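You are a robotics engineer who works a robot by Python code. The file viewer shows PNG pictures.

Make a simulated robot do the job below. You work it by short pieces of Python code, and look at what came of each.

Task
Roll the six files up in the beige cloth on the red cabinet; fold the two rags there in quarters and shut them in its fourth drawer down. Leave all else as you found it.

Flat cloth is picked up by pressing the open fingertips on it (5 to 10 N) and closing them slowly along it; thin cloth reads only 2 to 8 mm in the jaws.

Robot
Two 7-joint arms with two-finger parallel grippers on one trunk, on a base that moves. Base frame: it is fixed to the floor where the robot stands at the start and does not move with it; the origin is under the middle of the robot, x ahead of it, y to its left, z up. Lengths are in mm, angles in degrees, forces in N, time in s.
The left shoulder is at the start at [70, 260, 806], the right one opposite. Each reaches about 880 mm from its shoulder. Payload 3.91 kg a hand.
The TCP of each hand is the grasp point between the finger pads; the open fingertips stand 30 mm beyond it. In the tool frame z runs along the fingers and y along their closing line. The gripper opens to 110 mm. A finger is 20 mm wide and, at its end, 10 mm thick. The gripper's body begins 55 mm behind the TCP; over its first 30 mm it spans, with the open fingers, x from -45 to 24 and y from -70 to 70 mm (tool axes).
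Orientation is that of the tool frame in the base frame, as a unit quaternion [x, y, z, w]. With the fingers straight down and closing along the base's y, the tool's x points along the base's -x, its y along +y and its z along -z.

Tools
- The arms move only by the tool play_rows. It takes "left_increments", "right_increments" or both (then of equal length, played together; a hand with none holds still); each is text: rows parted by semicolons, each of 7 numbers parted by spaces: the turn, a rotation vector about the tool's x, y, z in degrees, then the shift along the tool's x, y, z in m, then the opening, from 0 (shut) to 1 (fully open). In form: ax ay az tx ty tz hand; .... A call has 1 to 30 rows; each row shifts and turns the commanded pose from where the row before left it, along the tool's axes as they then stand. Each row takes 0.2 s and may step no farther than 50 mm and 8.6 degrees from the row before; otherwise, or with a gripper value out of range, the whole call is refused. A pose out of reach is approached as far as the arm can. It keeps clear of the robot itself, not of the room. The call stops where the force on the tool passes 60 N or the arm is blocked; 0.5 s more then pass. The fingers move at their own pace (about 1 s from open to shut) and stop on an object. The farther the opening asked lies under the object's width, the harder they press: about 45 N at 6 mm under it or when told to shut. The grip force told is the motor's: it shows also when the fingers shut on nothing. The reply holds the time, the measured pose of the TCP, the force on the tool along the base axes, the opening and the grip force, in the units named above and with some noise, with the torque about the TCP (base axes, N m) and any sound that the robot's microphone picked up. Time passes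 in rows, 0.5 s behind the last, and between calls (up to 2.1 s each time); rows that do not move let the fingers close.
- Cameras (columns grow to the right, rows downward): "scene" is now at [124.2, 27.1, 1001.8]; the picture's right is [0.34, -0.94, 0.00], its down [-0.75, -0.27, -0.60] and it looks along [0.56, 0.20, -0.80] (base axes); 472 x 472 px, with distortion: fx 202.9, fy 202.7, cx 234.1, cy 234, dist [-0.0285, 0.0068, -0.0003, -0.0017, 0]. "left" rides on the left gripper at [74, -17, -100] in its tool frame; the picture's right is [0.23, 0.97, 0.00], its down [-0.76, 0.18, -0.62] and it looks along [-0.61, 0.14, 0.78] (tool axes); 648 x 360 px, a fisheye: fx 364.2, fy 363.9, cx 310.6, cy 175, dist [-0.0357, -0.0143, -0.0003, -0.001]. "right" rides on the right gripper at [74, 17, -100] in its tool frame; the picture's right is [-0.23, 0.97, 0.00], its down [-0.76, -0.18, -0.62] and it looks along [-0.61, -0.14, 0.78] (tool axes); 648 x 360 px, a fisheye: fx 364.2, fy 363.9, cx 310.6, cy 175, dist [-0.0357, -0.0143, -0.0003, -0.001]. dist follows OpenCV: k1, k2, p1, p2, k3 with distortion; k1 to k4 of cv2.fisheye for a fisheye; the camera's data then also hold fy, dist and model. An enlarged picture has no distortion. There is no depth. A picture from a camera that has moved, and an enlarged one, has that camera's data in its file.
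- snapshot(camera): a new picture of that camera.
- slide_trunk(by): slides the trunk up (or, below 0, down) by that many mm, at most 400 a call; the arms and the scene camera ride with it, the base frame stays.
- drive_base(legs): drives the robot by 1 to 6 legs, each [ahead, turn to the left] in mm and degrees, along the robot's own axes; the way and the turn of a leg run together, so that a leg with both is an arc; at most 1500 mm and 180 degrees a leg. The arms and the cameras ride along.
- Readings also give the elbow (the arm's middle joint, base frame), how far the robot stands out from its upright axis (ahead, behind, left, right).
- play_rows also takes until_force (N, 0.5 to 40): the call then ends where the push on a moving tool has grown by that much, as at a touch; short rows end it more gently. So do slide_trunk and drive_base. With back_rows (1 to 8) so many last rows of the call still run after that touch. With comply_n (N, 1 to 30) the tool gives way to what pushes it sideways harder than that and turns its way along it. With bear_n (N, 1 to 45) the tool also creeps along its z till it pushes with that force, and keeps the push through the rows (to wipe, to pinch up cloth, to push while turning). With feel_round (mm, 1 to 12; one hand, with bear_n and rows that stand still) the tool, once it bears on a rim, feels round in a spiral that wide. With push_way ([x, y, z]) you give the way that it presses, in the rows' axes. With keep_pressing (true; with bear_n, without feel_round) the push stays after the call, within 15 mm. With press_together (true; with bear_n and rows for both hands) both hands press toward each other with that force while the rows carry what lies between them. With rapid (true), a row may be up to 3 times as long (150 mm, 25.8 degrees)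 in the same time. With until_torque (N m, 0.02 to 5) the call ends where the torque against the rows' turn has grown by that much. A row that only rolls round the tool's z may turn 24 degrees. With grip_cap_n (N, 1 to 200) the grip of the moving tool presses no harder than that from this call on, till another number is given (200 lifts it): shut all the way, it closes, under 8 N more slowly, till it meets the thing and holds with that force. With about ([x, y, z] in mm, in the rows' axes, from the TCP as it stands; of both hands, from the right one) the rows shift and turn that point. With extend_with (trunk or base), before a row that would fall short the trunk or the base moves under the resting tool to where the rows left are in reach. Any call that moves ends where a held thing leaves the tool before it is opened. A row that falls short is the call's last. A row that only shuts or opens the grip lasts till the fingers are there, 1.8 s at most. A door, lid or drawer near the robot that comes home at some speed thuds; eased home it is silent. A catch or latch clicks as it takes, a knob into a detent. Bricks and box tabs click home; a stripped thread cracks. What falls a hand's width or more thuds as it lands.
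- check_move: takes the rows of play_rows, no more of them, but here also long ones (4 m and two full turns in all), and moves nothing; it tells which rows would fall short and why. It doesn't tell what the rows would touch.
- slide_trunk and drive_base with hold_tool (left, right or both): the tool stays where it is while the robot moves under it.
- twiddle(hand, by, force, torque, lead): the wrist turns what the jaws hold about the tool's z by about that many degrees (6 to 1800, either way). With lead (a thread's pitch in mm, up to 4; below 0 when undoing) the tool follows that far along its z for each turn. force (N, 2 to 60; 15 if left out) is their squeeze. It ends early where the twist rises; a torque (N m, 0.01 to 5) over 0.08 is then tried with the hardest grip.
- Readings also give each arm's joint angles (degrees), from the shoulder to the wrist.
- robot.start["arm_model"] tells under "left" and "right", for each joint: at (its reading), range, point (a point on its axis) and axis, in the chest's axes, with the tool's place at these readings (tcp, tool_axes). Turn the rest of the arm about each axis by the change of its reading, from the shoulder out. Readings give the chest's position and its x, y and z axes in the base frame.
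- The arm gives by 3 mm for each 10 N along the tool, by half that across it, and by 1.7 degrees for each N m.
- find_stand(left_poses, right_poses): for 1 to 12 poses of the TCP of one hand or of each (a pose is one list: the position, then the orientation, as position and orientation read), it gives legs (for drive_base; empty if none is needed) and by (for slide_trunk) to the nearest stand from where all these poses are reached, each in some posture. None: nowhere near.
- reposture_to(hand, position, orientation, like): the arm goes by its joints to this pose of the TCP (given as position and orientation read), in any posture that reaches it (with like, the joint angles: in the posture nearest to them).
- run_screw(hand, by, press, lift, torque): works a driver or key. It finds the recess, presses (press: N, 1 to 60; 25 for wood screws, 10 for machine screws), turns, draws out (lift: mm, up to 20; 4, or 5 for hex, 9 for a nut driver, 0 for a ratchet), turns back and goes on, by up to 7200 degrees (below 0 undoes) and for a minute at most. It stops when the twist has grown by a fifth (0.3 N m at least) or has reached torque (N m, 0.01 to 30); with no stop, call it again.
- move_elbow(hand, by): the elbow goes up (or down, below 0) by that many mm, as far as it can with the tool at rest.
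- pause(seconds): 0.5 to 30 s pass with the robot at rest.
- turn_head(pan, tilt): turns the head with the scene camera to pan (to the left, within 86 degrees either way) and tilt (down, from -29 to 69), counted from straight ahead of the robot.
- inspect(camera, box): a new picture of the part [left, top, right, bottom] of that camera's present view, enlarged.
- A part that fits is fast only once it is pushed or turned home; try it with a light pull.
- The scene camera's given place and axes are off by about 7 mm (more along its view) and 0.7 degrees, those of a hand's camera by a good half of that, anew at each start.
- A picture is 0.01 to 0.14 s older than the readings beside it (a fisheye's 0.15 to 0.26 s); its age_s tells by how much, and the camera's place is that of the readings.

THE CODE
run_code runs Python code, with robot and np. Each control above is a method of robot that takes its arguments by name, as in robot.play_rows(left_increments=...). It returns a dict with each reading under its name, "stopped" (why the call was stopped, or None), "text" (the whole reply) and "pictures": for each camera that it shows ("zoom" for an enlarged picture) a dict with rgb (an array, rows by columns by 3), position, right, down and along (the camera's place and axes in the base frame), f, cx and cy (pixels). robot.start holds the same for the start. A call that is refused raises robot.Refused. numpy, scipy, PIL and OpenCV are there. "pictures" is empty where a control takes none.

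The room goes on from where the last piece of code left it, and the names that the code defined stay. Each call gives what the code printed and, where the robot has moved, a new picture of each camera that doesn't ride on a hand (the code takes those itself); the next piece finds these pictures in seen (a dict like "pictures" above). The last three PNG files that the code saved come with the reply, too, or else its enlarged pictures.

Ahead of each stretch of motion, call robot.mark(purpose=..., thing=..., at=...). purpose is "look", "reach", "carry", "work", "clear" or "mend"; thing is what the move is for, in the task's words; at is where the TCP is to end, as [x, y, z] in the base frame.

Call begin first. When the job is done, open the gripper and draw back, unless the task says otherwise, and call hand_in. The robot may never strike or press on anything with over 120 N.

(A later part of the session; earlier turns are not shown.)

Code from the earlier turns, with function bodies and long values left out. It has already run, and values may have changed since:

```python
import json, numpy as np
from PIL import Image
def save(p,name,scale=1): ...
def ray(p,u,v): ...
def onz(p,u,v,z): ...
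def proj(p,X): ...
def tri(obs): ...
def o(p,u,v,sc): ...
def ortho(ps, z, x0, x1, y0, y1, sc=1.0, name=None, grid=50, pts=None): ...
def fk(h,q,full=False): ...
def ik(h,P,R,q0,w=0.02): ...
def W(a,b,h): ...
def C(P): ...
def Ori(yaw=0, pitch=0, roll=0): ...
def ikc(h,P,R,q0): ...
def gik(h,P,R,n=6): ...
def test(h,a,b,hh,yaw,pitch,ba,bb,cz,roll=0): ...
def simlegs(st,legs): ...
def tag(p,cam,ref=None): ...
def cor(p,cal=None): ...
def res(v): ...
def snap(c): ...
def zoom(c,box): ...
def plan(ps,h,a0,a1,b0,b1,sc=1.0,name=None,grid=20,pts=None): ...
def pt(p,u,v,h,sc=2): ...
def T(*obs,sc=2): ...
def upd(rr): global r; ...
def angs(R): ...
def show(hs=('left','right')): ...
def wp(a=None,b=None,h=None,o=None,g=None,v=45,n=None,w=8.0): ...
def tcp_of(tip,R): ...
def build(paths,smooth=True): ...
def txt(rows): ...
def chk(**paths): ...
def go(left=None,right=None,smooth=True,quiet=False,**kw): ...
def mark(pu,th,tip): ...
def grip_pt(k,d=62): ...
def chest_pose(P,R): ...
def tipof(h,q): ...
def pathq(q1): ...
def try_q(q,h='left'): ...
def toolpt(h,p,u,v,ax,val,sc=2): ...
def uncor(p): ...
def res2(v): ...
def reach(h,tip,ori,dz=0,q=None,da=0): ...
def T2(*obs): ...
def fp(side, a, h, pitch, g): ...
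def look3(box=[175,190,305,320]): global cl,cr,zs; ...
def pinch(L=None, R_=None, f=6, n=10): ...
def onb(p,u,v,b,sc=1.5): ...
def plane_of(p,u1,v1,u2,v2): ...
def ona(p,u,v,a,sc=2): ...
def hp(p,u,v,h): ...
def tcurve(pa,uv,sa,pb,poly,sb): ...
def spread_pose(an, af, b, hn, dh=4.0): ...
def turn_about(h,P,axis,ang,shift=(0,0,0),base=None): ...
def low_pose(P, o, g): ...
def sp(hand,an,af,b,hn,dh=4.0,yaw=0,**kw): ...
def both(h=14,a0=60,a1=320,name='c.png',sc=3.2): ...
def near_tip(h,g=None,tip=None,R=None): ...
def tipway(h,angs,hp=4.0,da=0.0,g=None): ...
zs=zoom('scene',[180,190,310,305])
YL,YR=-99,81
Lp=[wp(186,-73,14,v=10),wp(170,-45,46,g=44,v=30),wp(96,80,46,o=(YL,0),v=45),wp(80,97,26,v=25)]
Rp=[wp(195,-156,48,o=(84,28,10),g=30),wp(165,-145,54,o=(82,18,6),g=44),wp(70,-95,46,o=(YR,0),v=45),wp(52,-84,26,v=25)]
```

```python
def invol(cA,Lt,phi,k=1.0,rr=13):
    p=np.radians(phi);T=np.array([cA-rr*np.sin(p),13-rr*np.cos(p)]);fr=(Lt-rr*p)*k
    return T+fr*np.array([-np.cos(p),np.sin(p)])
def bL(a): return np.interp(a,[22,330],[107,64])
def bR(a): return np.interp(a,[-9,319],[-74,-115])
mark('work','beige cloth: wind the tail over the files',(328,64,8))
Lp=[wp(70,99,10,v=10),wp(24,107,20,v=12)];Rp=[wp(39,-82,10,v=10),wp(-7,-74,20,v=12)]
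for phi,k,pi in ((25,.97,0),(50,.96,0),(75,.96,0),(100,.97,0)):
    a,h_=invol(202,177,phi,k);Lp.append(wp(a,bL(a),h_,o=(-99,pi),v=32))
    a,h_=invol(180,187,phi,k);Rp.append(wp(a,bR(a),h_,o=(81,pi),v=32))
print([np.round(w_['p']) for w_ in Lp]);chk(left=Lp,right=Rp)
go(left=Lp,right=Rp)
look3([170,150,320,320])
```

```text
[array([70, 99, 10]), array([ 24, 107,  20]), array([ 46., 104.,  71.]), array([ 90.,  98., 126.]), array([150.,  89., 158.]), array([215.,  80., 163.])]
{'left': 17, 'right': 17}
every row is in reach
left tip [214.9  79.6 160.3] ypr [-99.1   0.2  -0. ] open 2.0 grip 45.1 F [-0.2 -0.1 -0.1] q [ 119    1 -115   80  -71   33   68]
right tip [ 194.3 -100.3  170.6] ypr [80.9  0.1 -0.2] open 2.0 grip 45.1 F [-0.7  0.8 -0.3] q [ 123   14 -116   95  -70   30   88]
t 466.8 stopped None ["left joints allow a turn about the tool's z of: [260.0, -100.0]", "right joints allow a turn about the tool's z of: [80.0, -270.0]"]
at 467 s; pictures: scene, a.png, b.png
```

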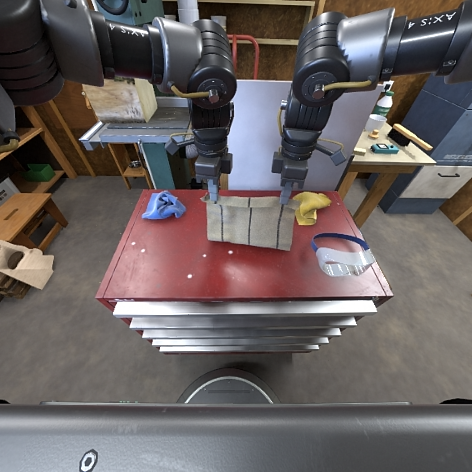

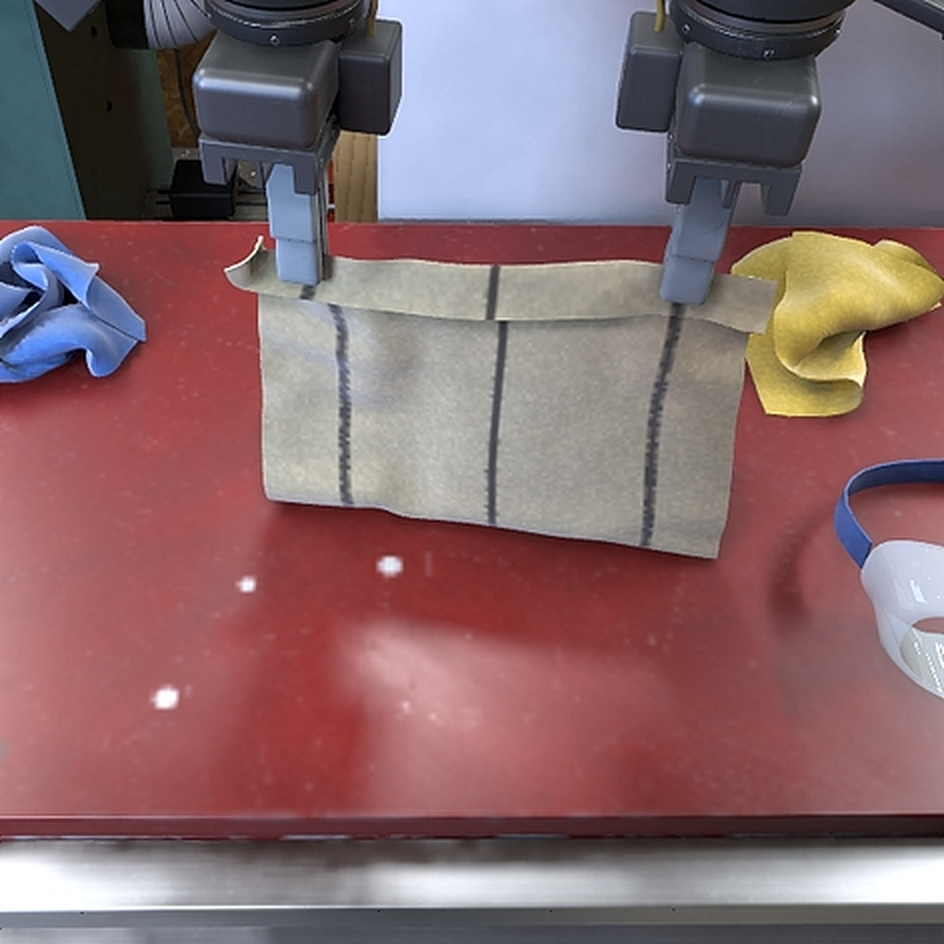

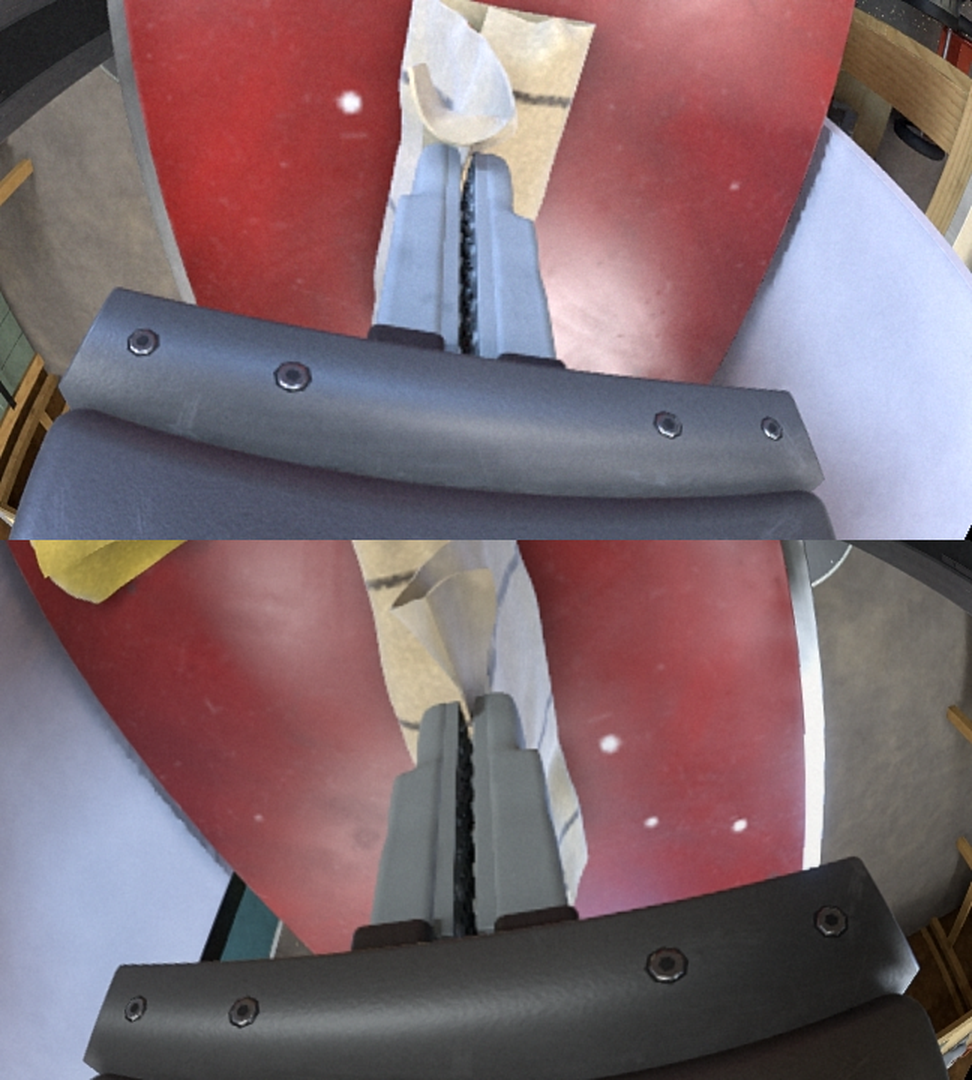

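```python
print(pt(zs,267,499,5,2),pt(zs,348,506,5,2),pt(zs,493,525,5,2),pt(zs,648,547,5,2),pt(zs,718,557,5,2))
z1=zoom('left',[230,0,450,150]);z2=zoom('right',[180,0,420,160])
Image.fromarray(np.hstack([z1['rgb'],z2['rgb']])).save('b.png')
both(h=18,a0=120,a1=330)
```

```text
[193.6 108.8   5. ] [189.6  61.6   5. ] [178.  -21.9   5. ] [ 164.6 -109.     5. ] [ 158.6 -147.6    5. ]
at 467 s; pictures: b.png, c.png
```

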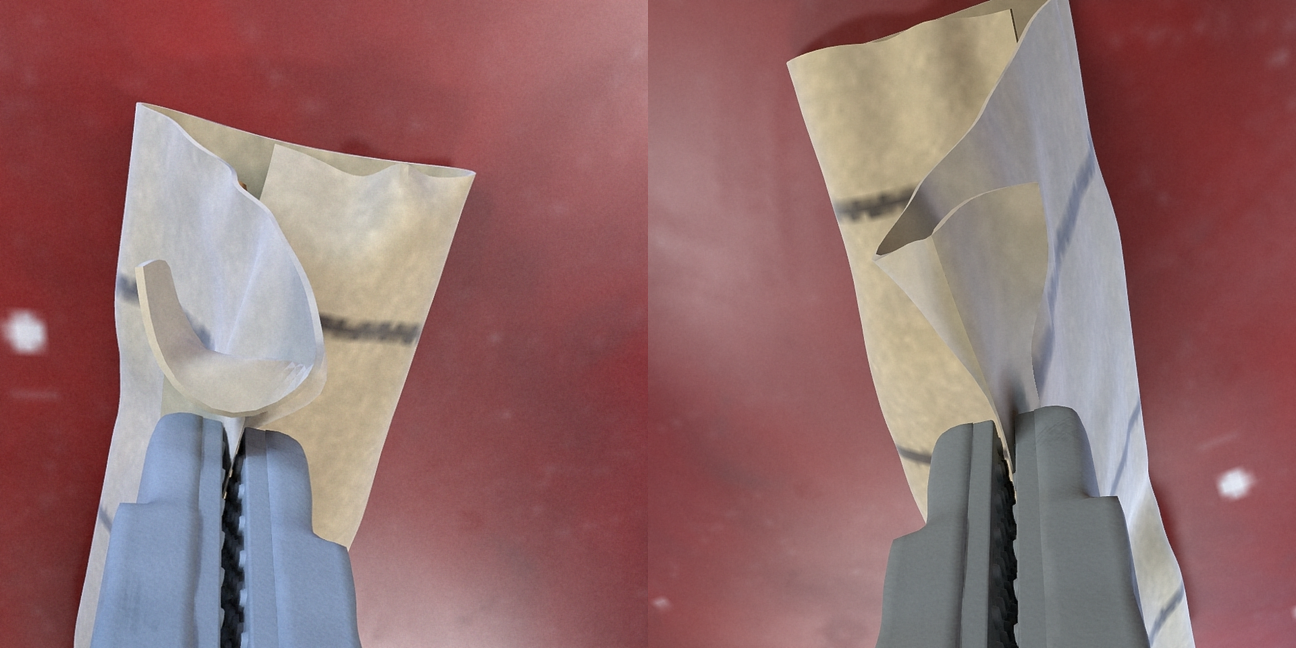

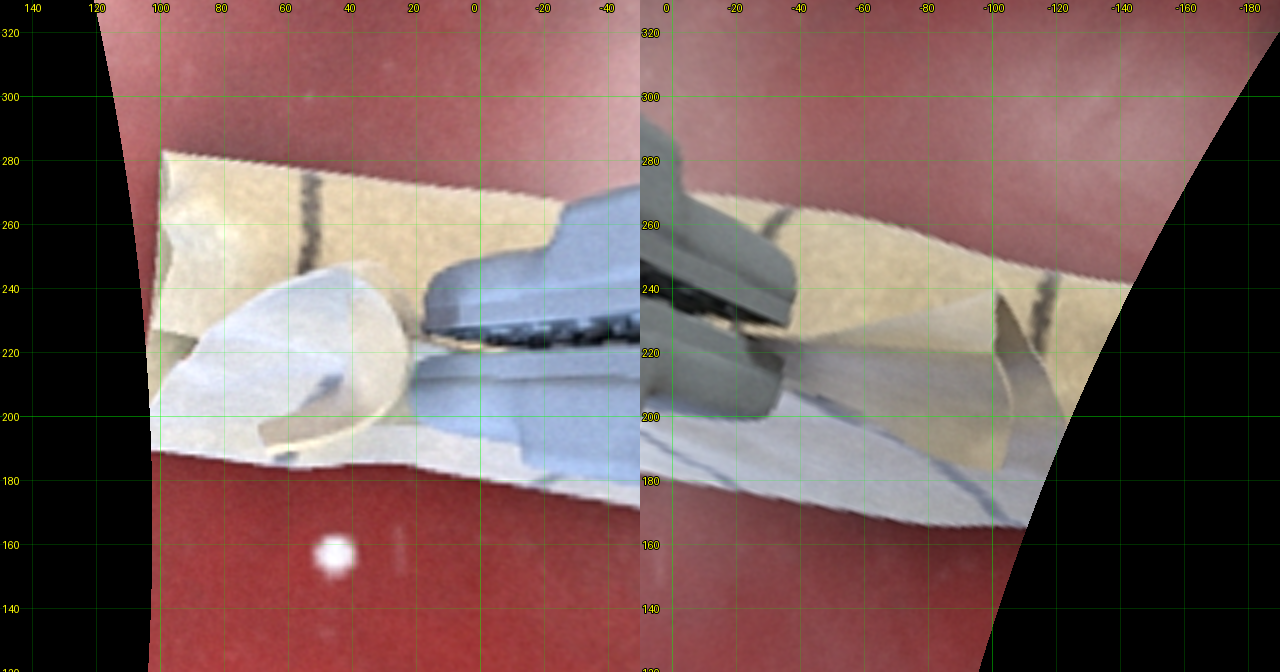

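```python
def bL(a): return np.interp(a,[215,356],[80,58])
def bR(a): return np.interp(a,[194,326],[-100,-120])
Lp=[];Rp=[]
for phi,k,pi in ((125,.97,6),(148,.98,13),(168,.99,14)):
    a,h_=invol(212,187,phi,k);Lp.append(wp(a,bL(a),h_,o=(-99,pi),v=30))
    a,h_=invol(183,190,phi,k);Rp.append(wp(a,bR(a),h_,o=(81,pi*.6),v=30))
Lp.append(wp(352,58,22,v=18));Rp.append(wp(325,-120,22,v=18))
print([np.round(w_['p']) for w_ in Lp],[np.round(w_['p']) for w_ in Rp]);chk(left=Lp,right=Rp)
go(left=Lp,right=Rp)
look3([190,175,310,285]);both(h=12,a0=140,a1=400)
```

```text
[array([290.,  68., 147.]), array([333.,  62., 104.]), array([353.,  58.,  56.]), array([352,  58,  22])] [array([ 262., -110.,  149.]), array([ 306., -117.,  105.]), array([ 327., -120.,   57.]), array([ 325, -120,   22])]
{'left': 10, 'right': 10}
every row is in reach
left tip [351.7  59.3  20.1] ypr [-98.7  13.9   0.4] open 2.0 grip 44.9 F [-0.4 -0.4 -0.2] q [  99  -11 -125   46  -61   19   54]
right tip [ 326.1 -119.4   20.2] ypr [81.   8.4 -0.1] open 2.0 grip 45.0 F [-1.   0.8 -0.5] q [ 104    8 -126   67  -59   18   72]
t 469.9 stopped None ["left joints allow a turn about the tool's z of: [240.0, -150.0]", "right joints allow a turn about the tool's z of: [110.0, -250.0]"]
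at 470 s; pictures: scene, a.png, b.png, c.png
```

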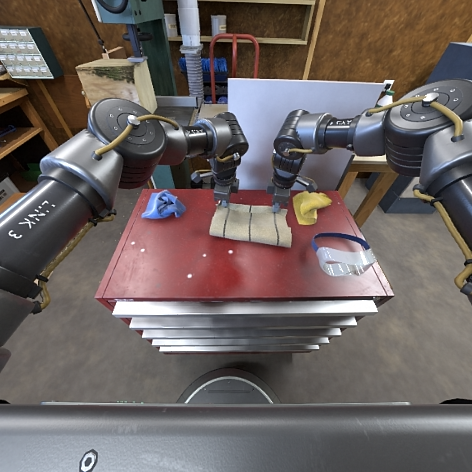

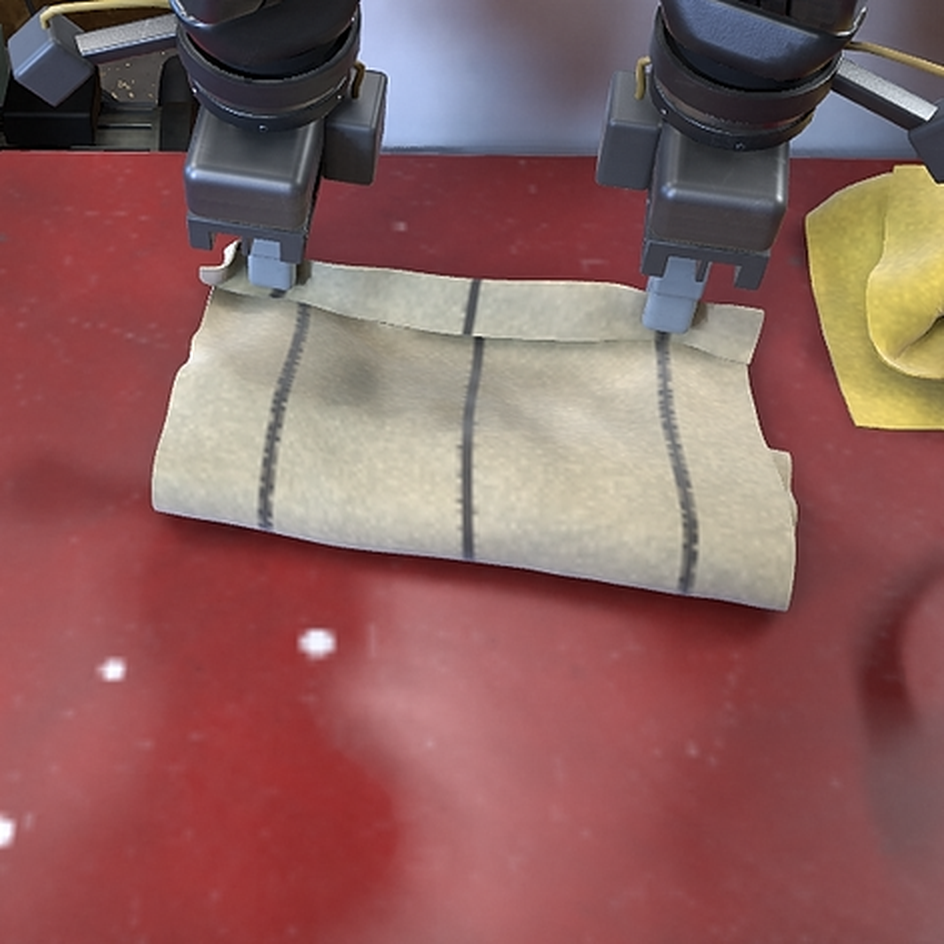

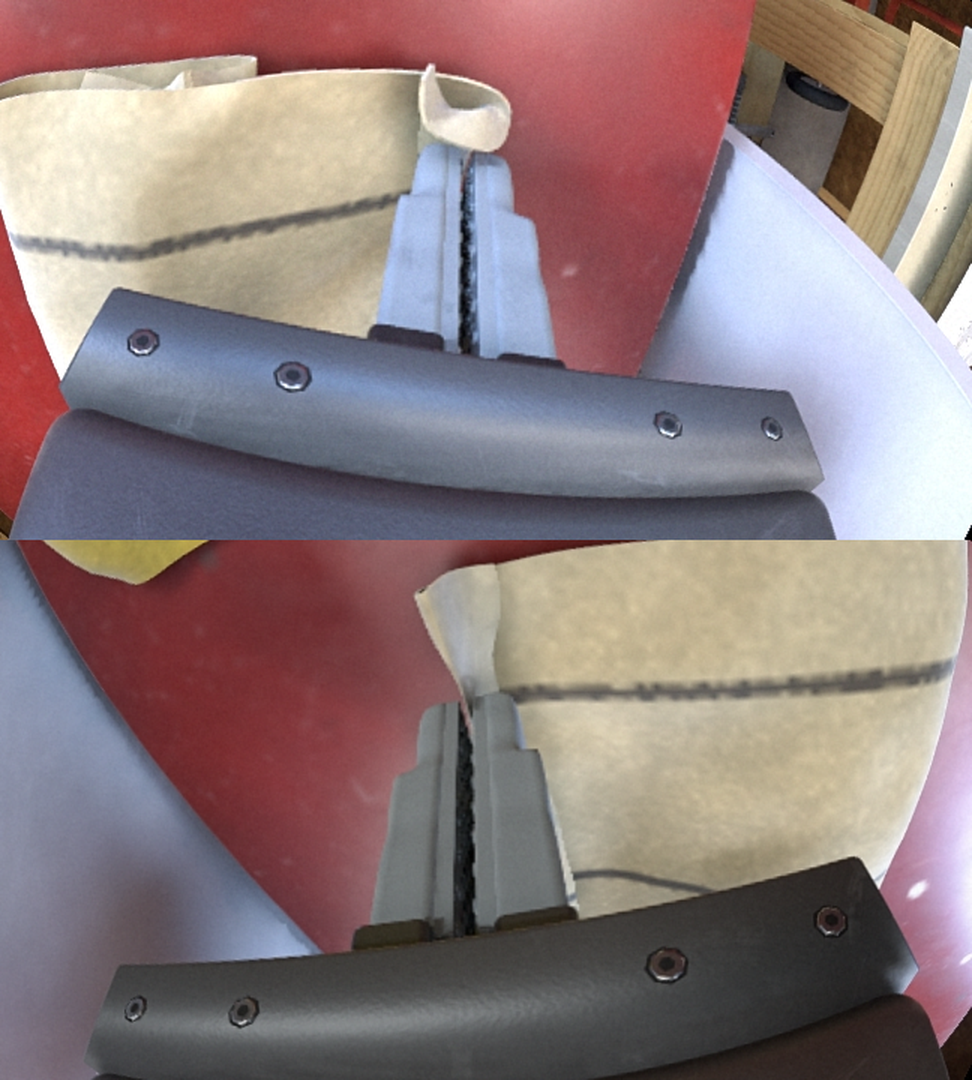

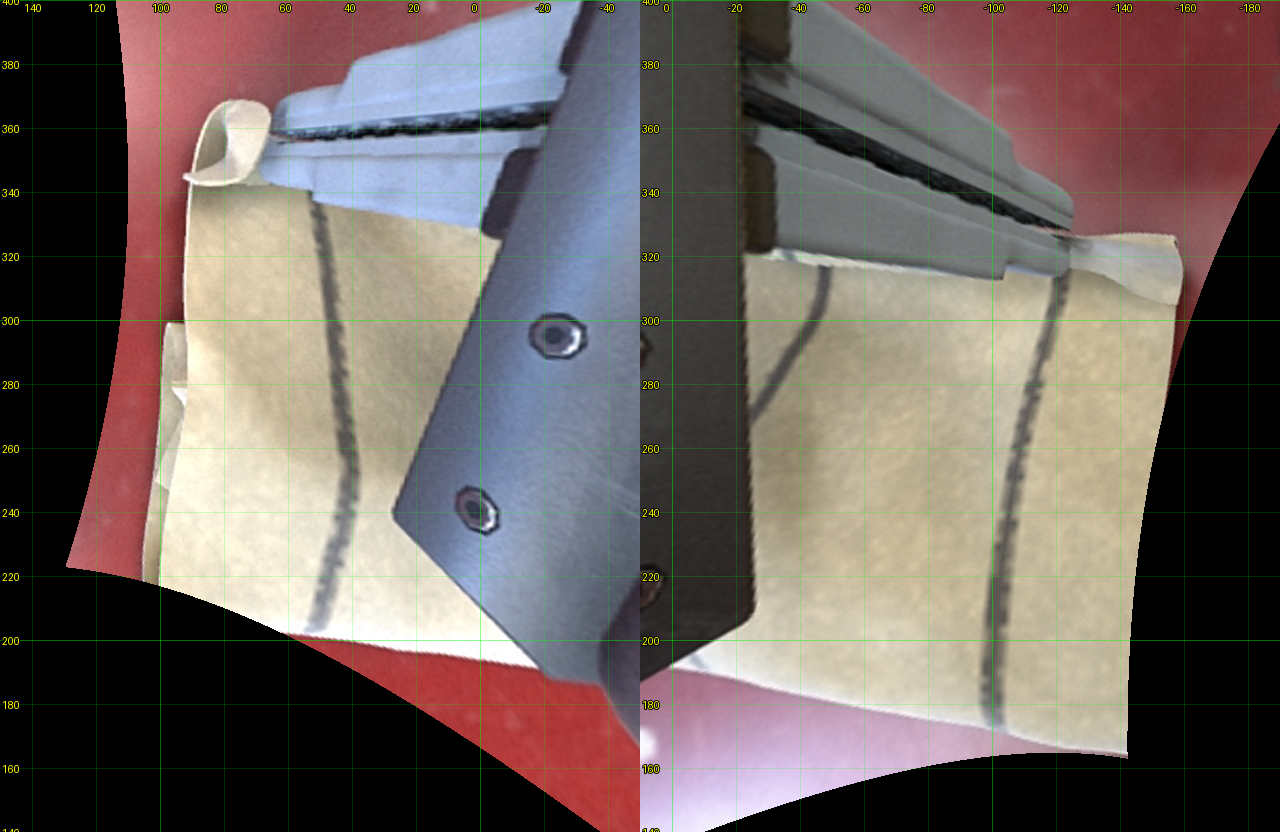

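```python
mark('clear','beige cloth: let the edge slide out',(382,55,14))
Lp=[wp(353,59,12,o=(-99,18),v=10),wp(g=9,n=2),wp(386,54,11,o=(-99,26),v=9),wp(384,54,40,g=20,v=20),wp(335,50,48,o=(-100,10),g=16,v=25)]
Rp=[wp(327,-120,12,o=(81,12),v=10),wp(g=9,n=2),wp(360,-125,11,o=(81,18),v=9),wp(358,-122,40,g=20,v=20),wp(308,-98,48,o=(80,4),g=16,v=25)]
chk(left=Lp,right=Rp)
go(left=Lp,right=Rp)
look3([190,175,310,285]);both(h=3,a0=170,a1=430)
```

```text
{'left': 12, 'right': 12}
every row is in reach
left tip [335.5  50.   49.8] ypr [-100.    10.1   -0. ] open 16.2 grip 0.0 F [ 0.1 -0.2  0.1] q [ 102  -12 -124   44  -66   25   51]
right tip [306.8 -97.9  50.1] ypr [79.8  3.9  0.2] open 17.2 grip 0.1 F [-0.4  0.4 -0.3] q [ 106    5 -124   66  -64   24   73]
t 472.8 stopped None ["left joints allow a turn about the tool's z of: [240.0, -140.0]", "right joints allow a turn about the tool's z of: [110.0, -260.0]"]
at 473 s; pictures: scene, a.png, b.png, c.png
```

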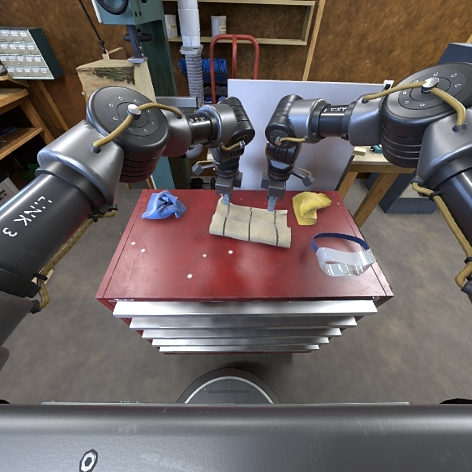

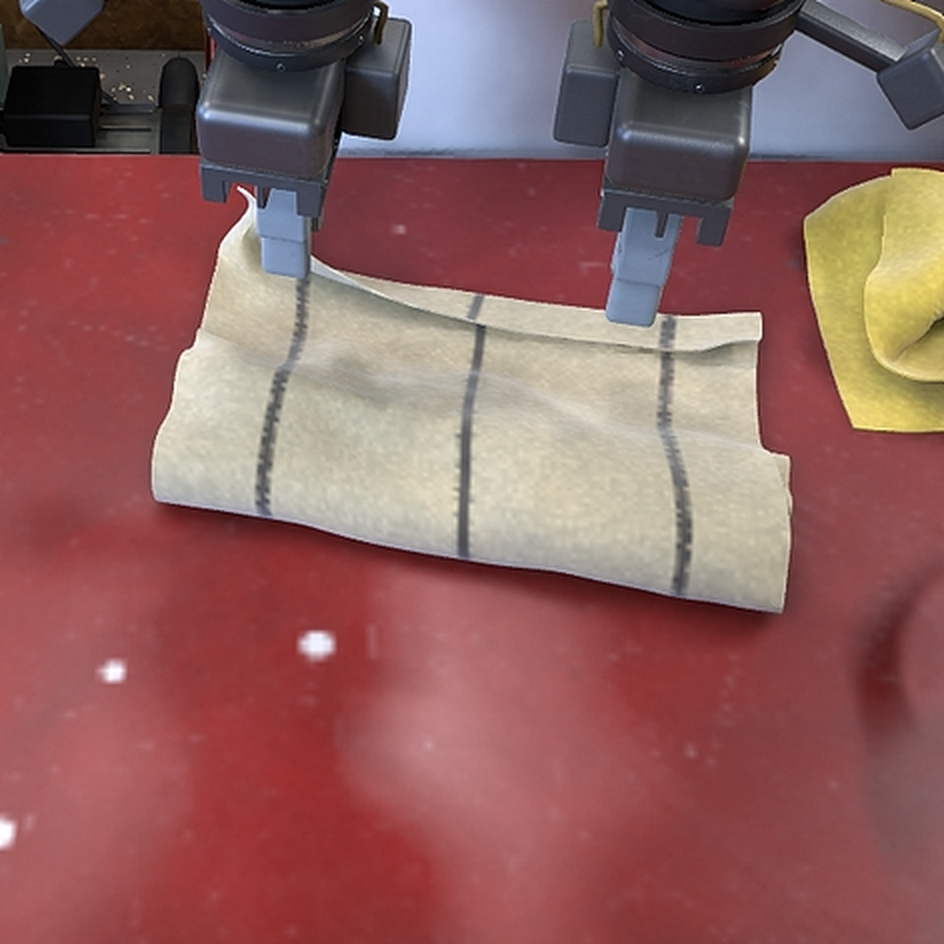

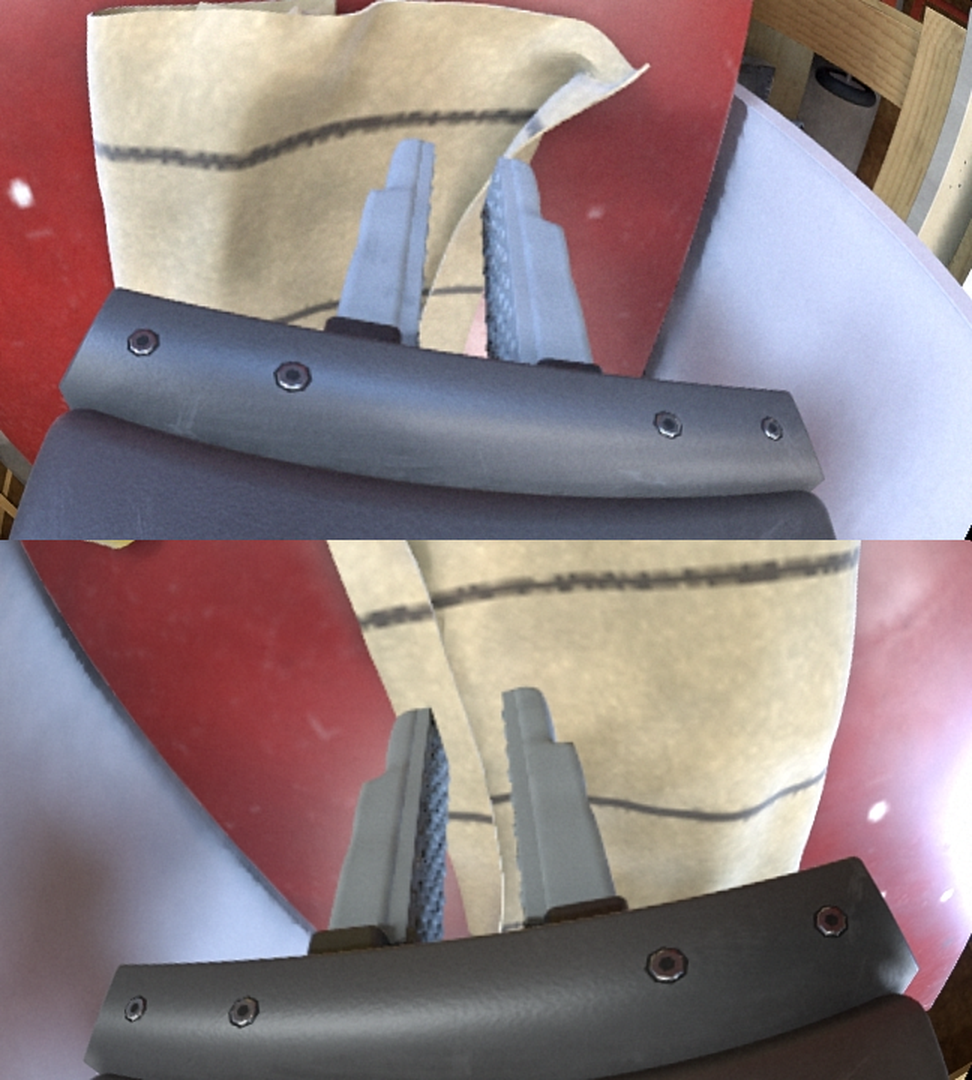

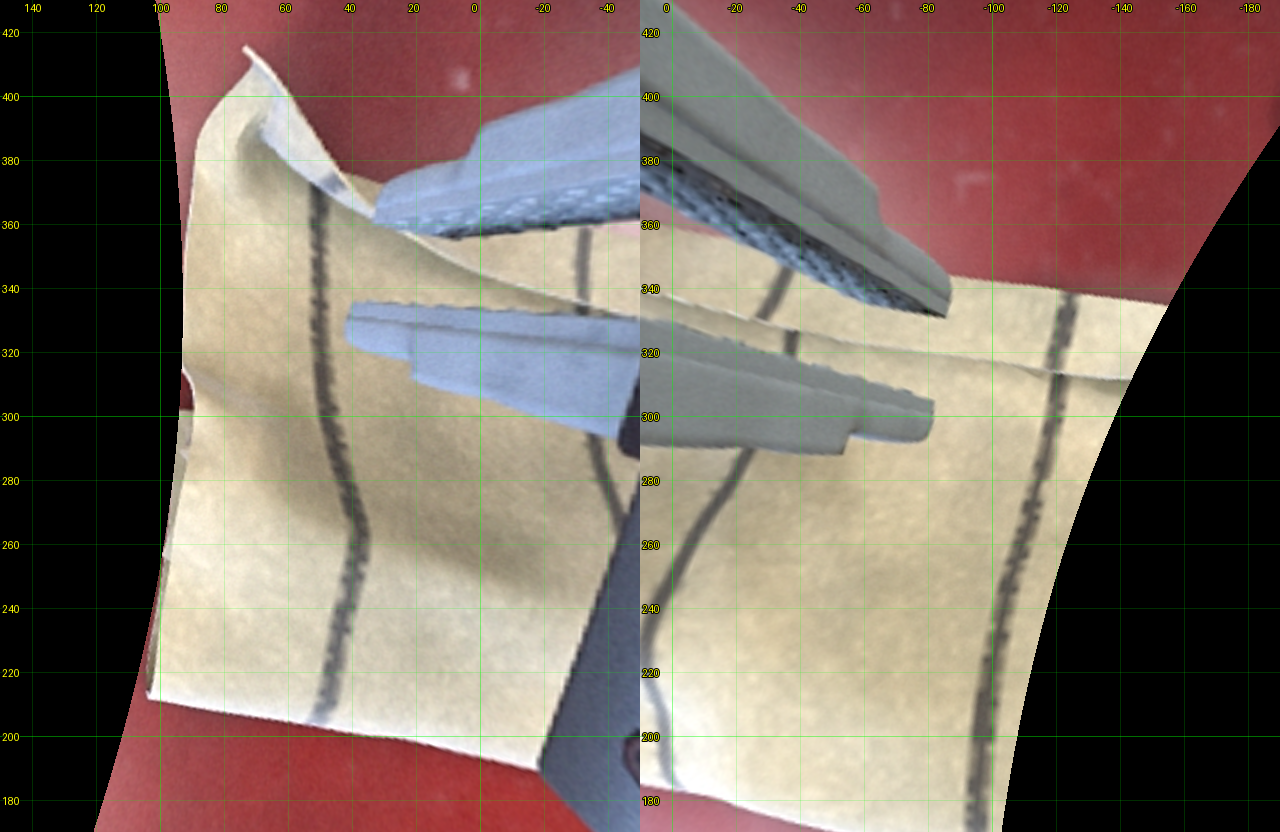

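```python
def rsp(hand,an,af,b,hf,dh=4.0,yaw=-11,roll=0,**kw):
    g=af-an-20;p=-np.degrees(np.arcsin(min(0.25,dh/(10+g))))
    hc=hf+(10+g/2)*np.sin(np.radians(-p))+10*abs(np.sin(np.radians(roll)))
    return wp((an+af)/2,b,hc,o=((-90 if hand=='left' else 90)+yaw,p,roll),g=g,**kw)
mark('work','beige cloth: draw the outer turn tight',(305,42,5))
Lp=[rsp('left',303,345,40,24,dh=2,roll=-12,v=20),rsp('left',303,345,40,4,dh=2,roll=-12,v=9)]
Rp=[rsp('right',272,314,-100,24,dh=2,v=20),rsp('right',272,314,-100,4,dh=2,v=9)]
chk(left=Lp,right=Rp)
go(left=Lp,right=Rp)
go(left=[wp(n=4),rsp('left',272,345,43,-0.5,dh=5,roll=-12,n=9),wp(n=1)],right=[wp(n=4),rsp('right',241,314,-97,-0.5,dh=5,n=9),wp(n=1)],bear_n=12)
look3([190,175,310,285]);both(h=14,a0=130,a1=390)
```

```text
{'left': 6, 'right': 6}
every row is in reach
left tip [323.4  39.6   7.2] ypr [-101.1   -3.6  -12. ] open 22.2 grip 0.0 F [-0.  -0.2 -0.1] q [  94  -15 -137   29  -54   53   49]
right tip [ 293.  -100.3    5.7] ypr [79.1 -3.5 -0. ] open 22.2 grip 0.0 F [-0.8  0.8 -0.3] q [ 101    2 -128   57  -65   32   69]
t 475.2 stopped None ["left joints allow a turn about the tool's z of: [240.0, -130.0]", "right joints allow a turn about the tool's z of: [110.0, -250.0]"]
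left tip [311.   40.7   4.1] ypr [-101.1   -3.5  -12.1] open 51.0 grip 0.0 F [ 3.1 -1.  12.8] q [  95  -12 -130   35  -57   46   47]
right tip [279.4 -97.5   3.2] ypr [78.8 -3.1 -0. ] open 50.8 grip 0.1 F [ 2.6  0.5 12.8] q [ 101    4 -125   62  -65   28   72]
t 478.3 stopped None ["left joints allow a turn about the tool's z of: [240.0, -140.0]", "right joints allow a turn about the tool's z of: [110.0, -260.0]"]
at 478 s; pictures: scene, a.png, b.png, c.png
```

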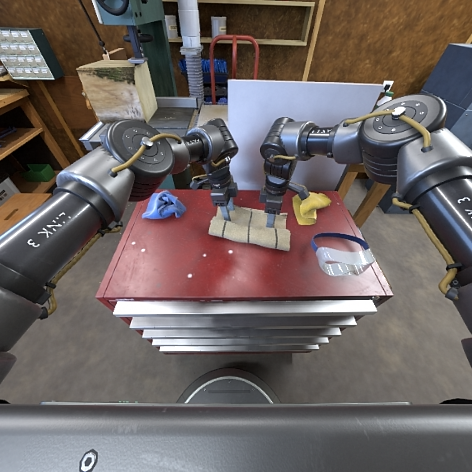

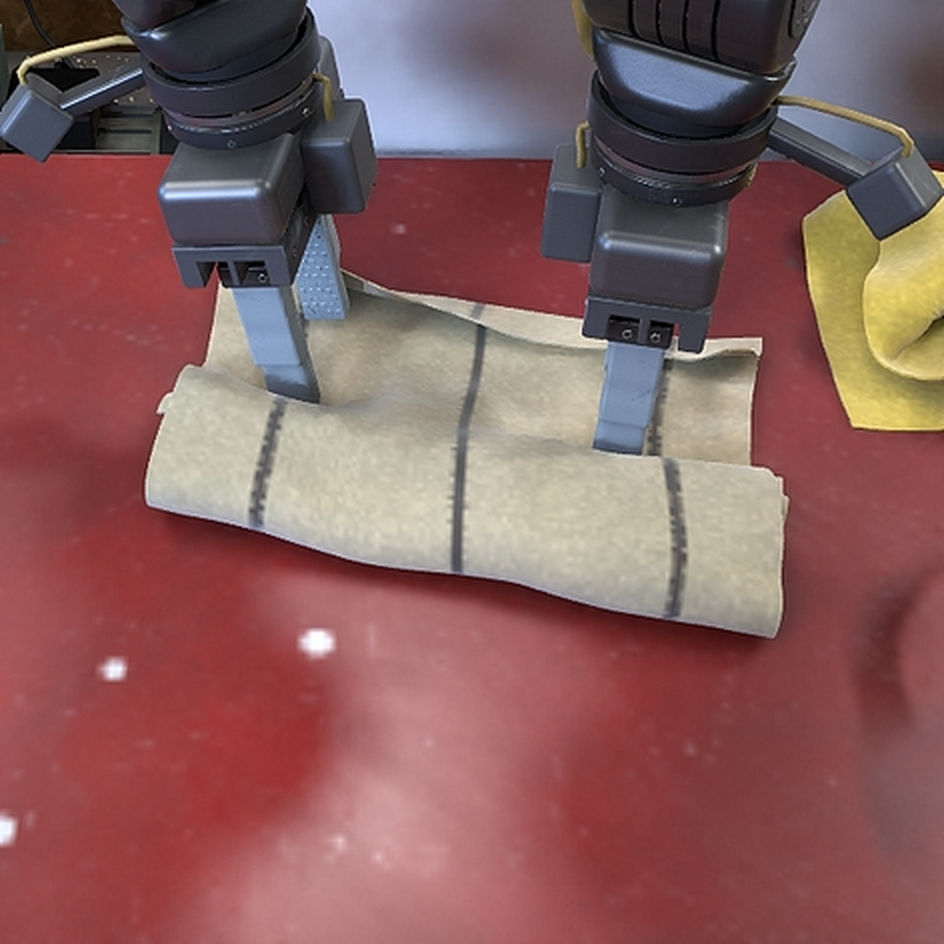

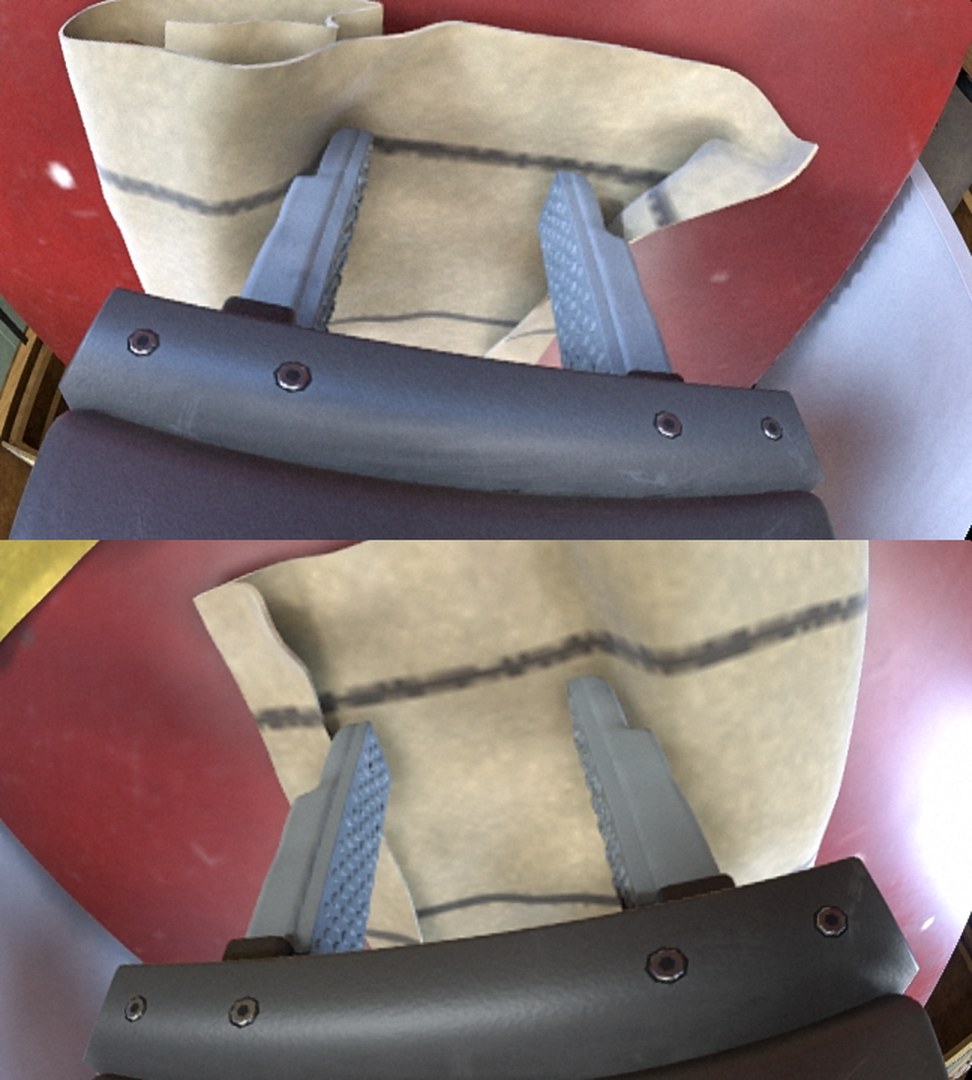

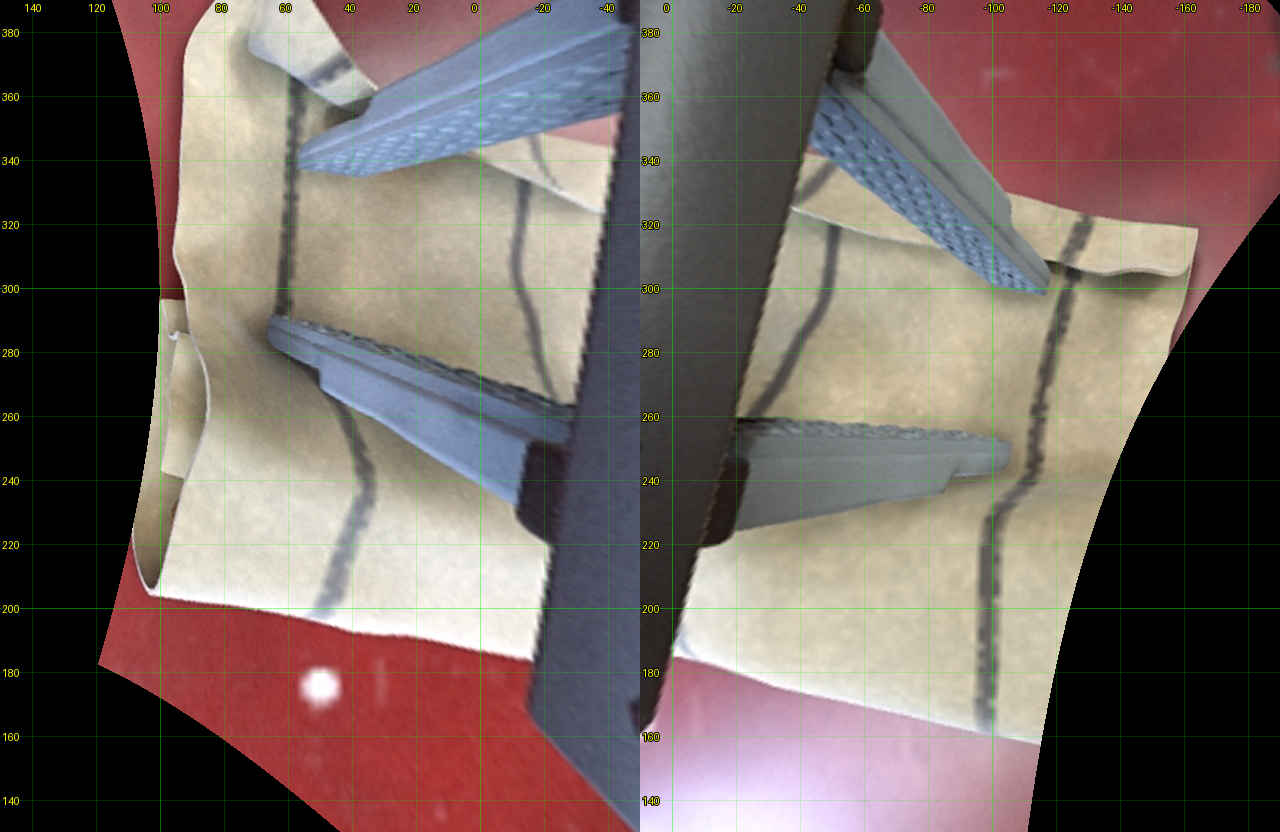

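```python
go(left=[wp(n=2),rsp('left',247,347,46,-1,dh=6,roll=-12,n=9),wp(n=1)],right=[wp(n=2),rsp('right',216,316,-95,-1,dh=6,n=9),wp(n=1)],bear_n=15)
look3([190,175,310,285]);both(h=14,a0=130,a1=390)
```

```text
left tip [297.1  45.5   4.2] ypr [-101.    -3.3  -12.1] open 77.6 grip 0.1 F [ 3.1 -2.  16.1] q [  96   -7 -123   44  -60   38   48]
right tip [265.7 -94.4   4.1] ypr [79.3 -3.2 -0.1] open 77.6 grip 0.2 F [ 3.   1.4 14.1] q [ 101    5 -123   66  -66   26   74]
t 481.2 stopped None ["left joints allow a turn about the tool's z of: [240.0, -150.0]", "right joints allow a turn about the tool's z of: [110.0, -260.0]"]
at 481 s; pictures: scene, a.png, b.png, c.png
```

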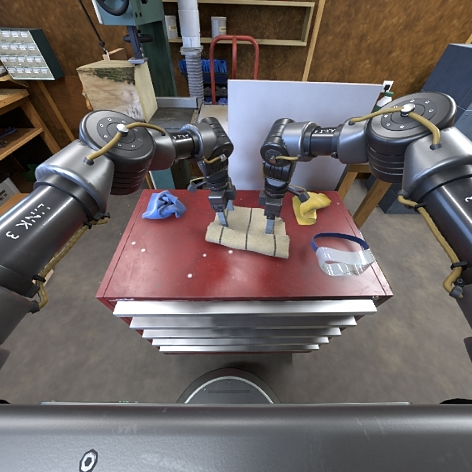

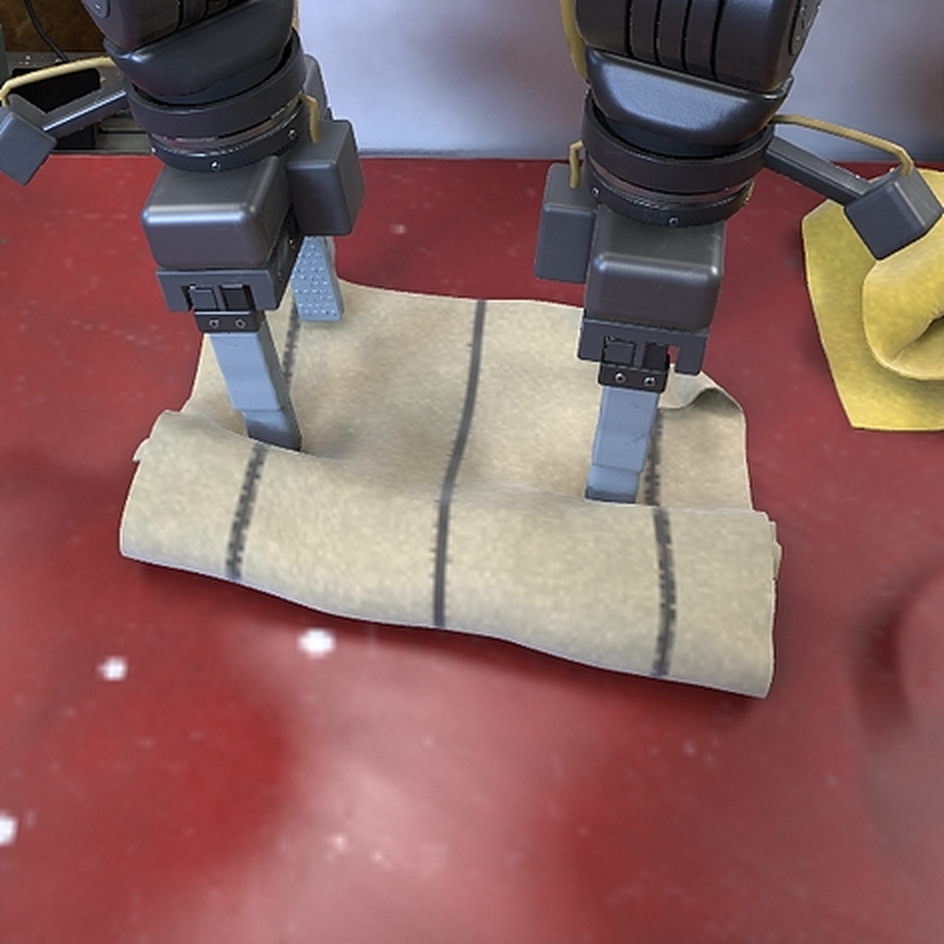

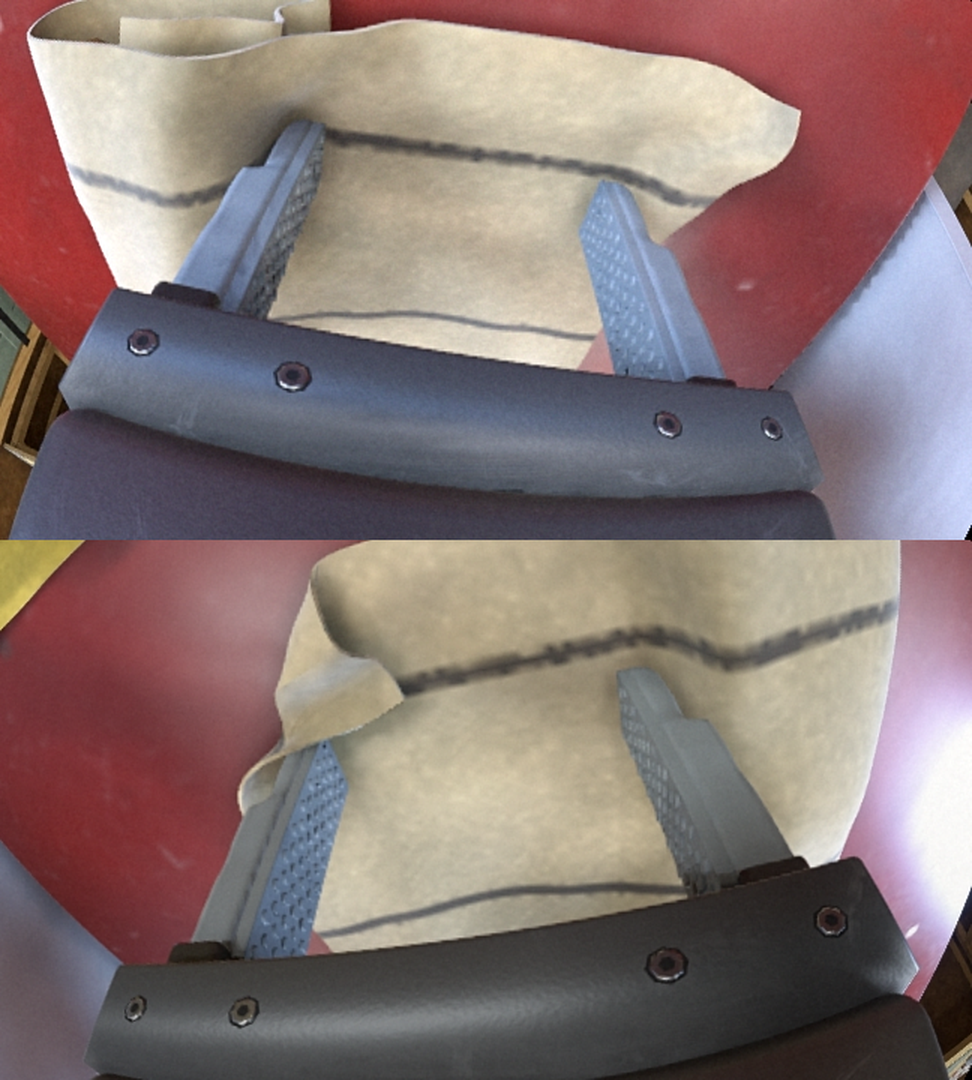

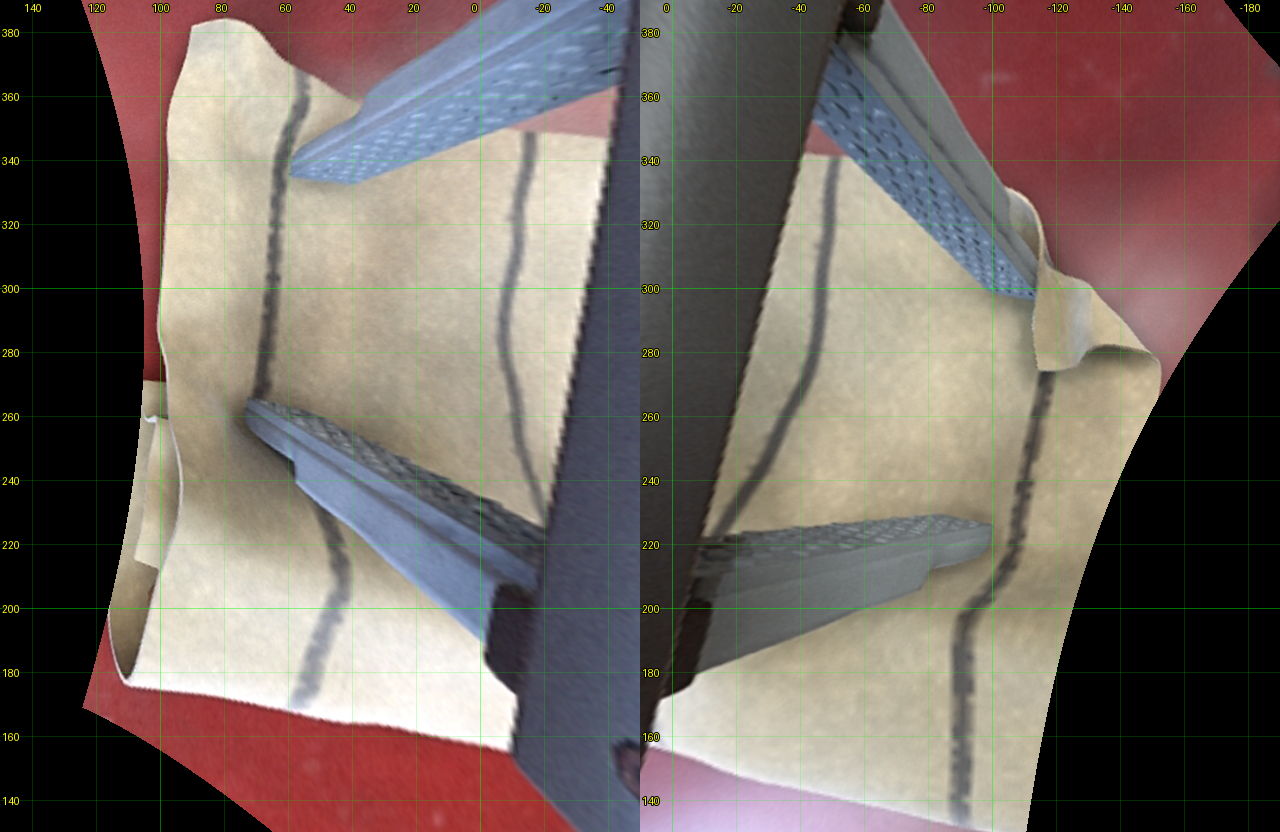

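```python
go(left=[rsp('left',254,347,45.5,-1,dh=13,roll=-12,n=3),wp(n=1),rsp('left',221,347,49,-1,dh=13,roll=-12,n=9),wp(n=1)],
   right=[rsp('right',223,316,-95,-1,dh=13,n=3),wp(n=1),rsp('right',190,316,-92,-1,dh=13,n=9),wp(n=1)],bear_n=12)
look3([190,180,310,290]);both(h=14,a0=110,a1=390)
```

```text
left tip [283.8  49.8   8.5] ypr [-100.9   -7.1  -12.1] open 104.8 grip 0.0 F [ 2.8 -1.4 11. ] q [  96   -7 -123   43  -63   41   46]
right tip [252.8 -92.2  10.1] ypr [78.7 -7.7  0.3] open 104.0 grip 0.2 F [ 1.9 -0.  10.8] q [ 101    4 -123   64  -69   31   72]
t 484.3 stopped None ["left joints allow a turn about the tool's z of: [240.0, -150.0]", "right joints allow a turn about the tool's z of: [110.0, -260.0]"]
at 484 s; pictures: scene, a.png, b.png, c.png
```

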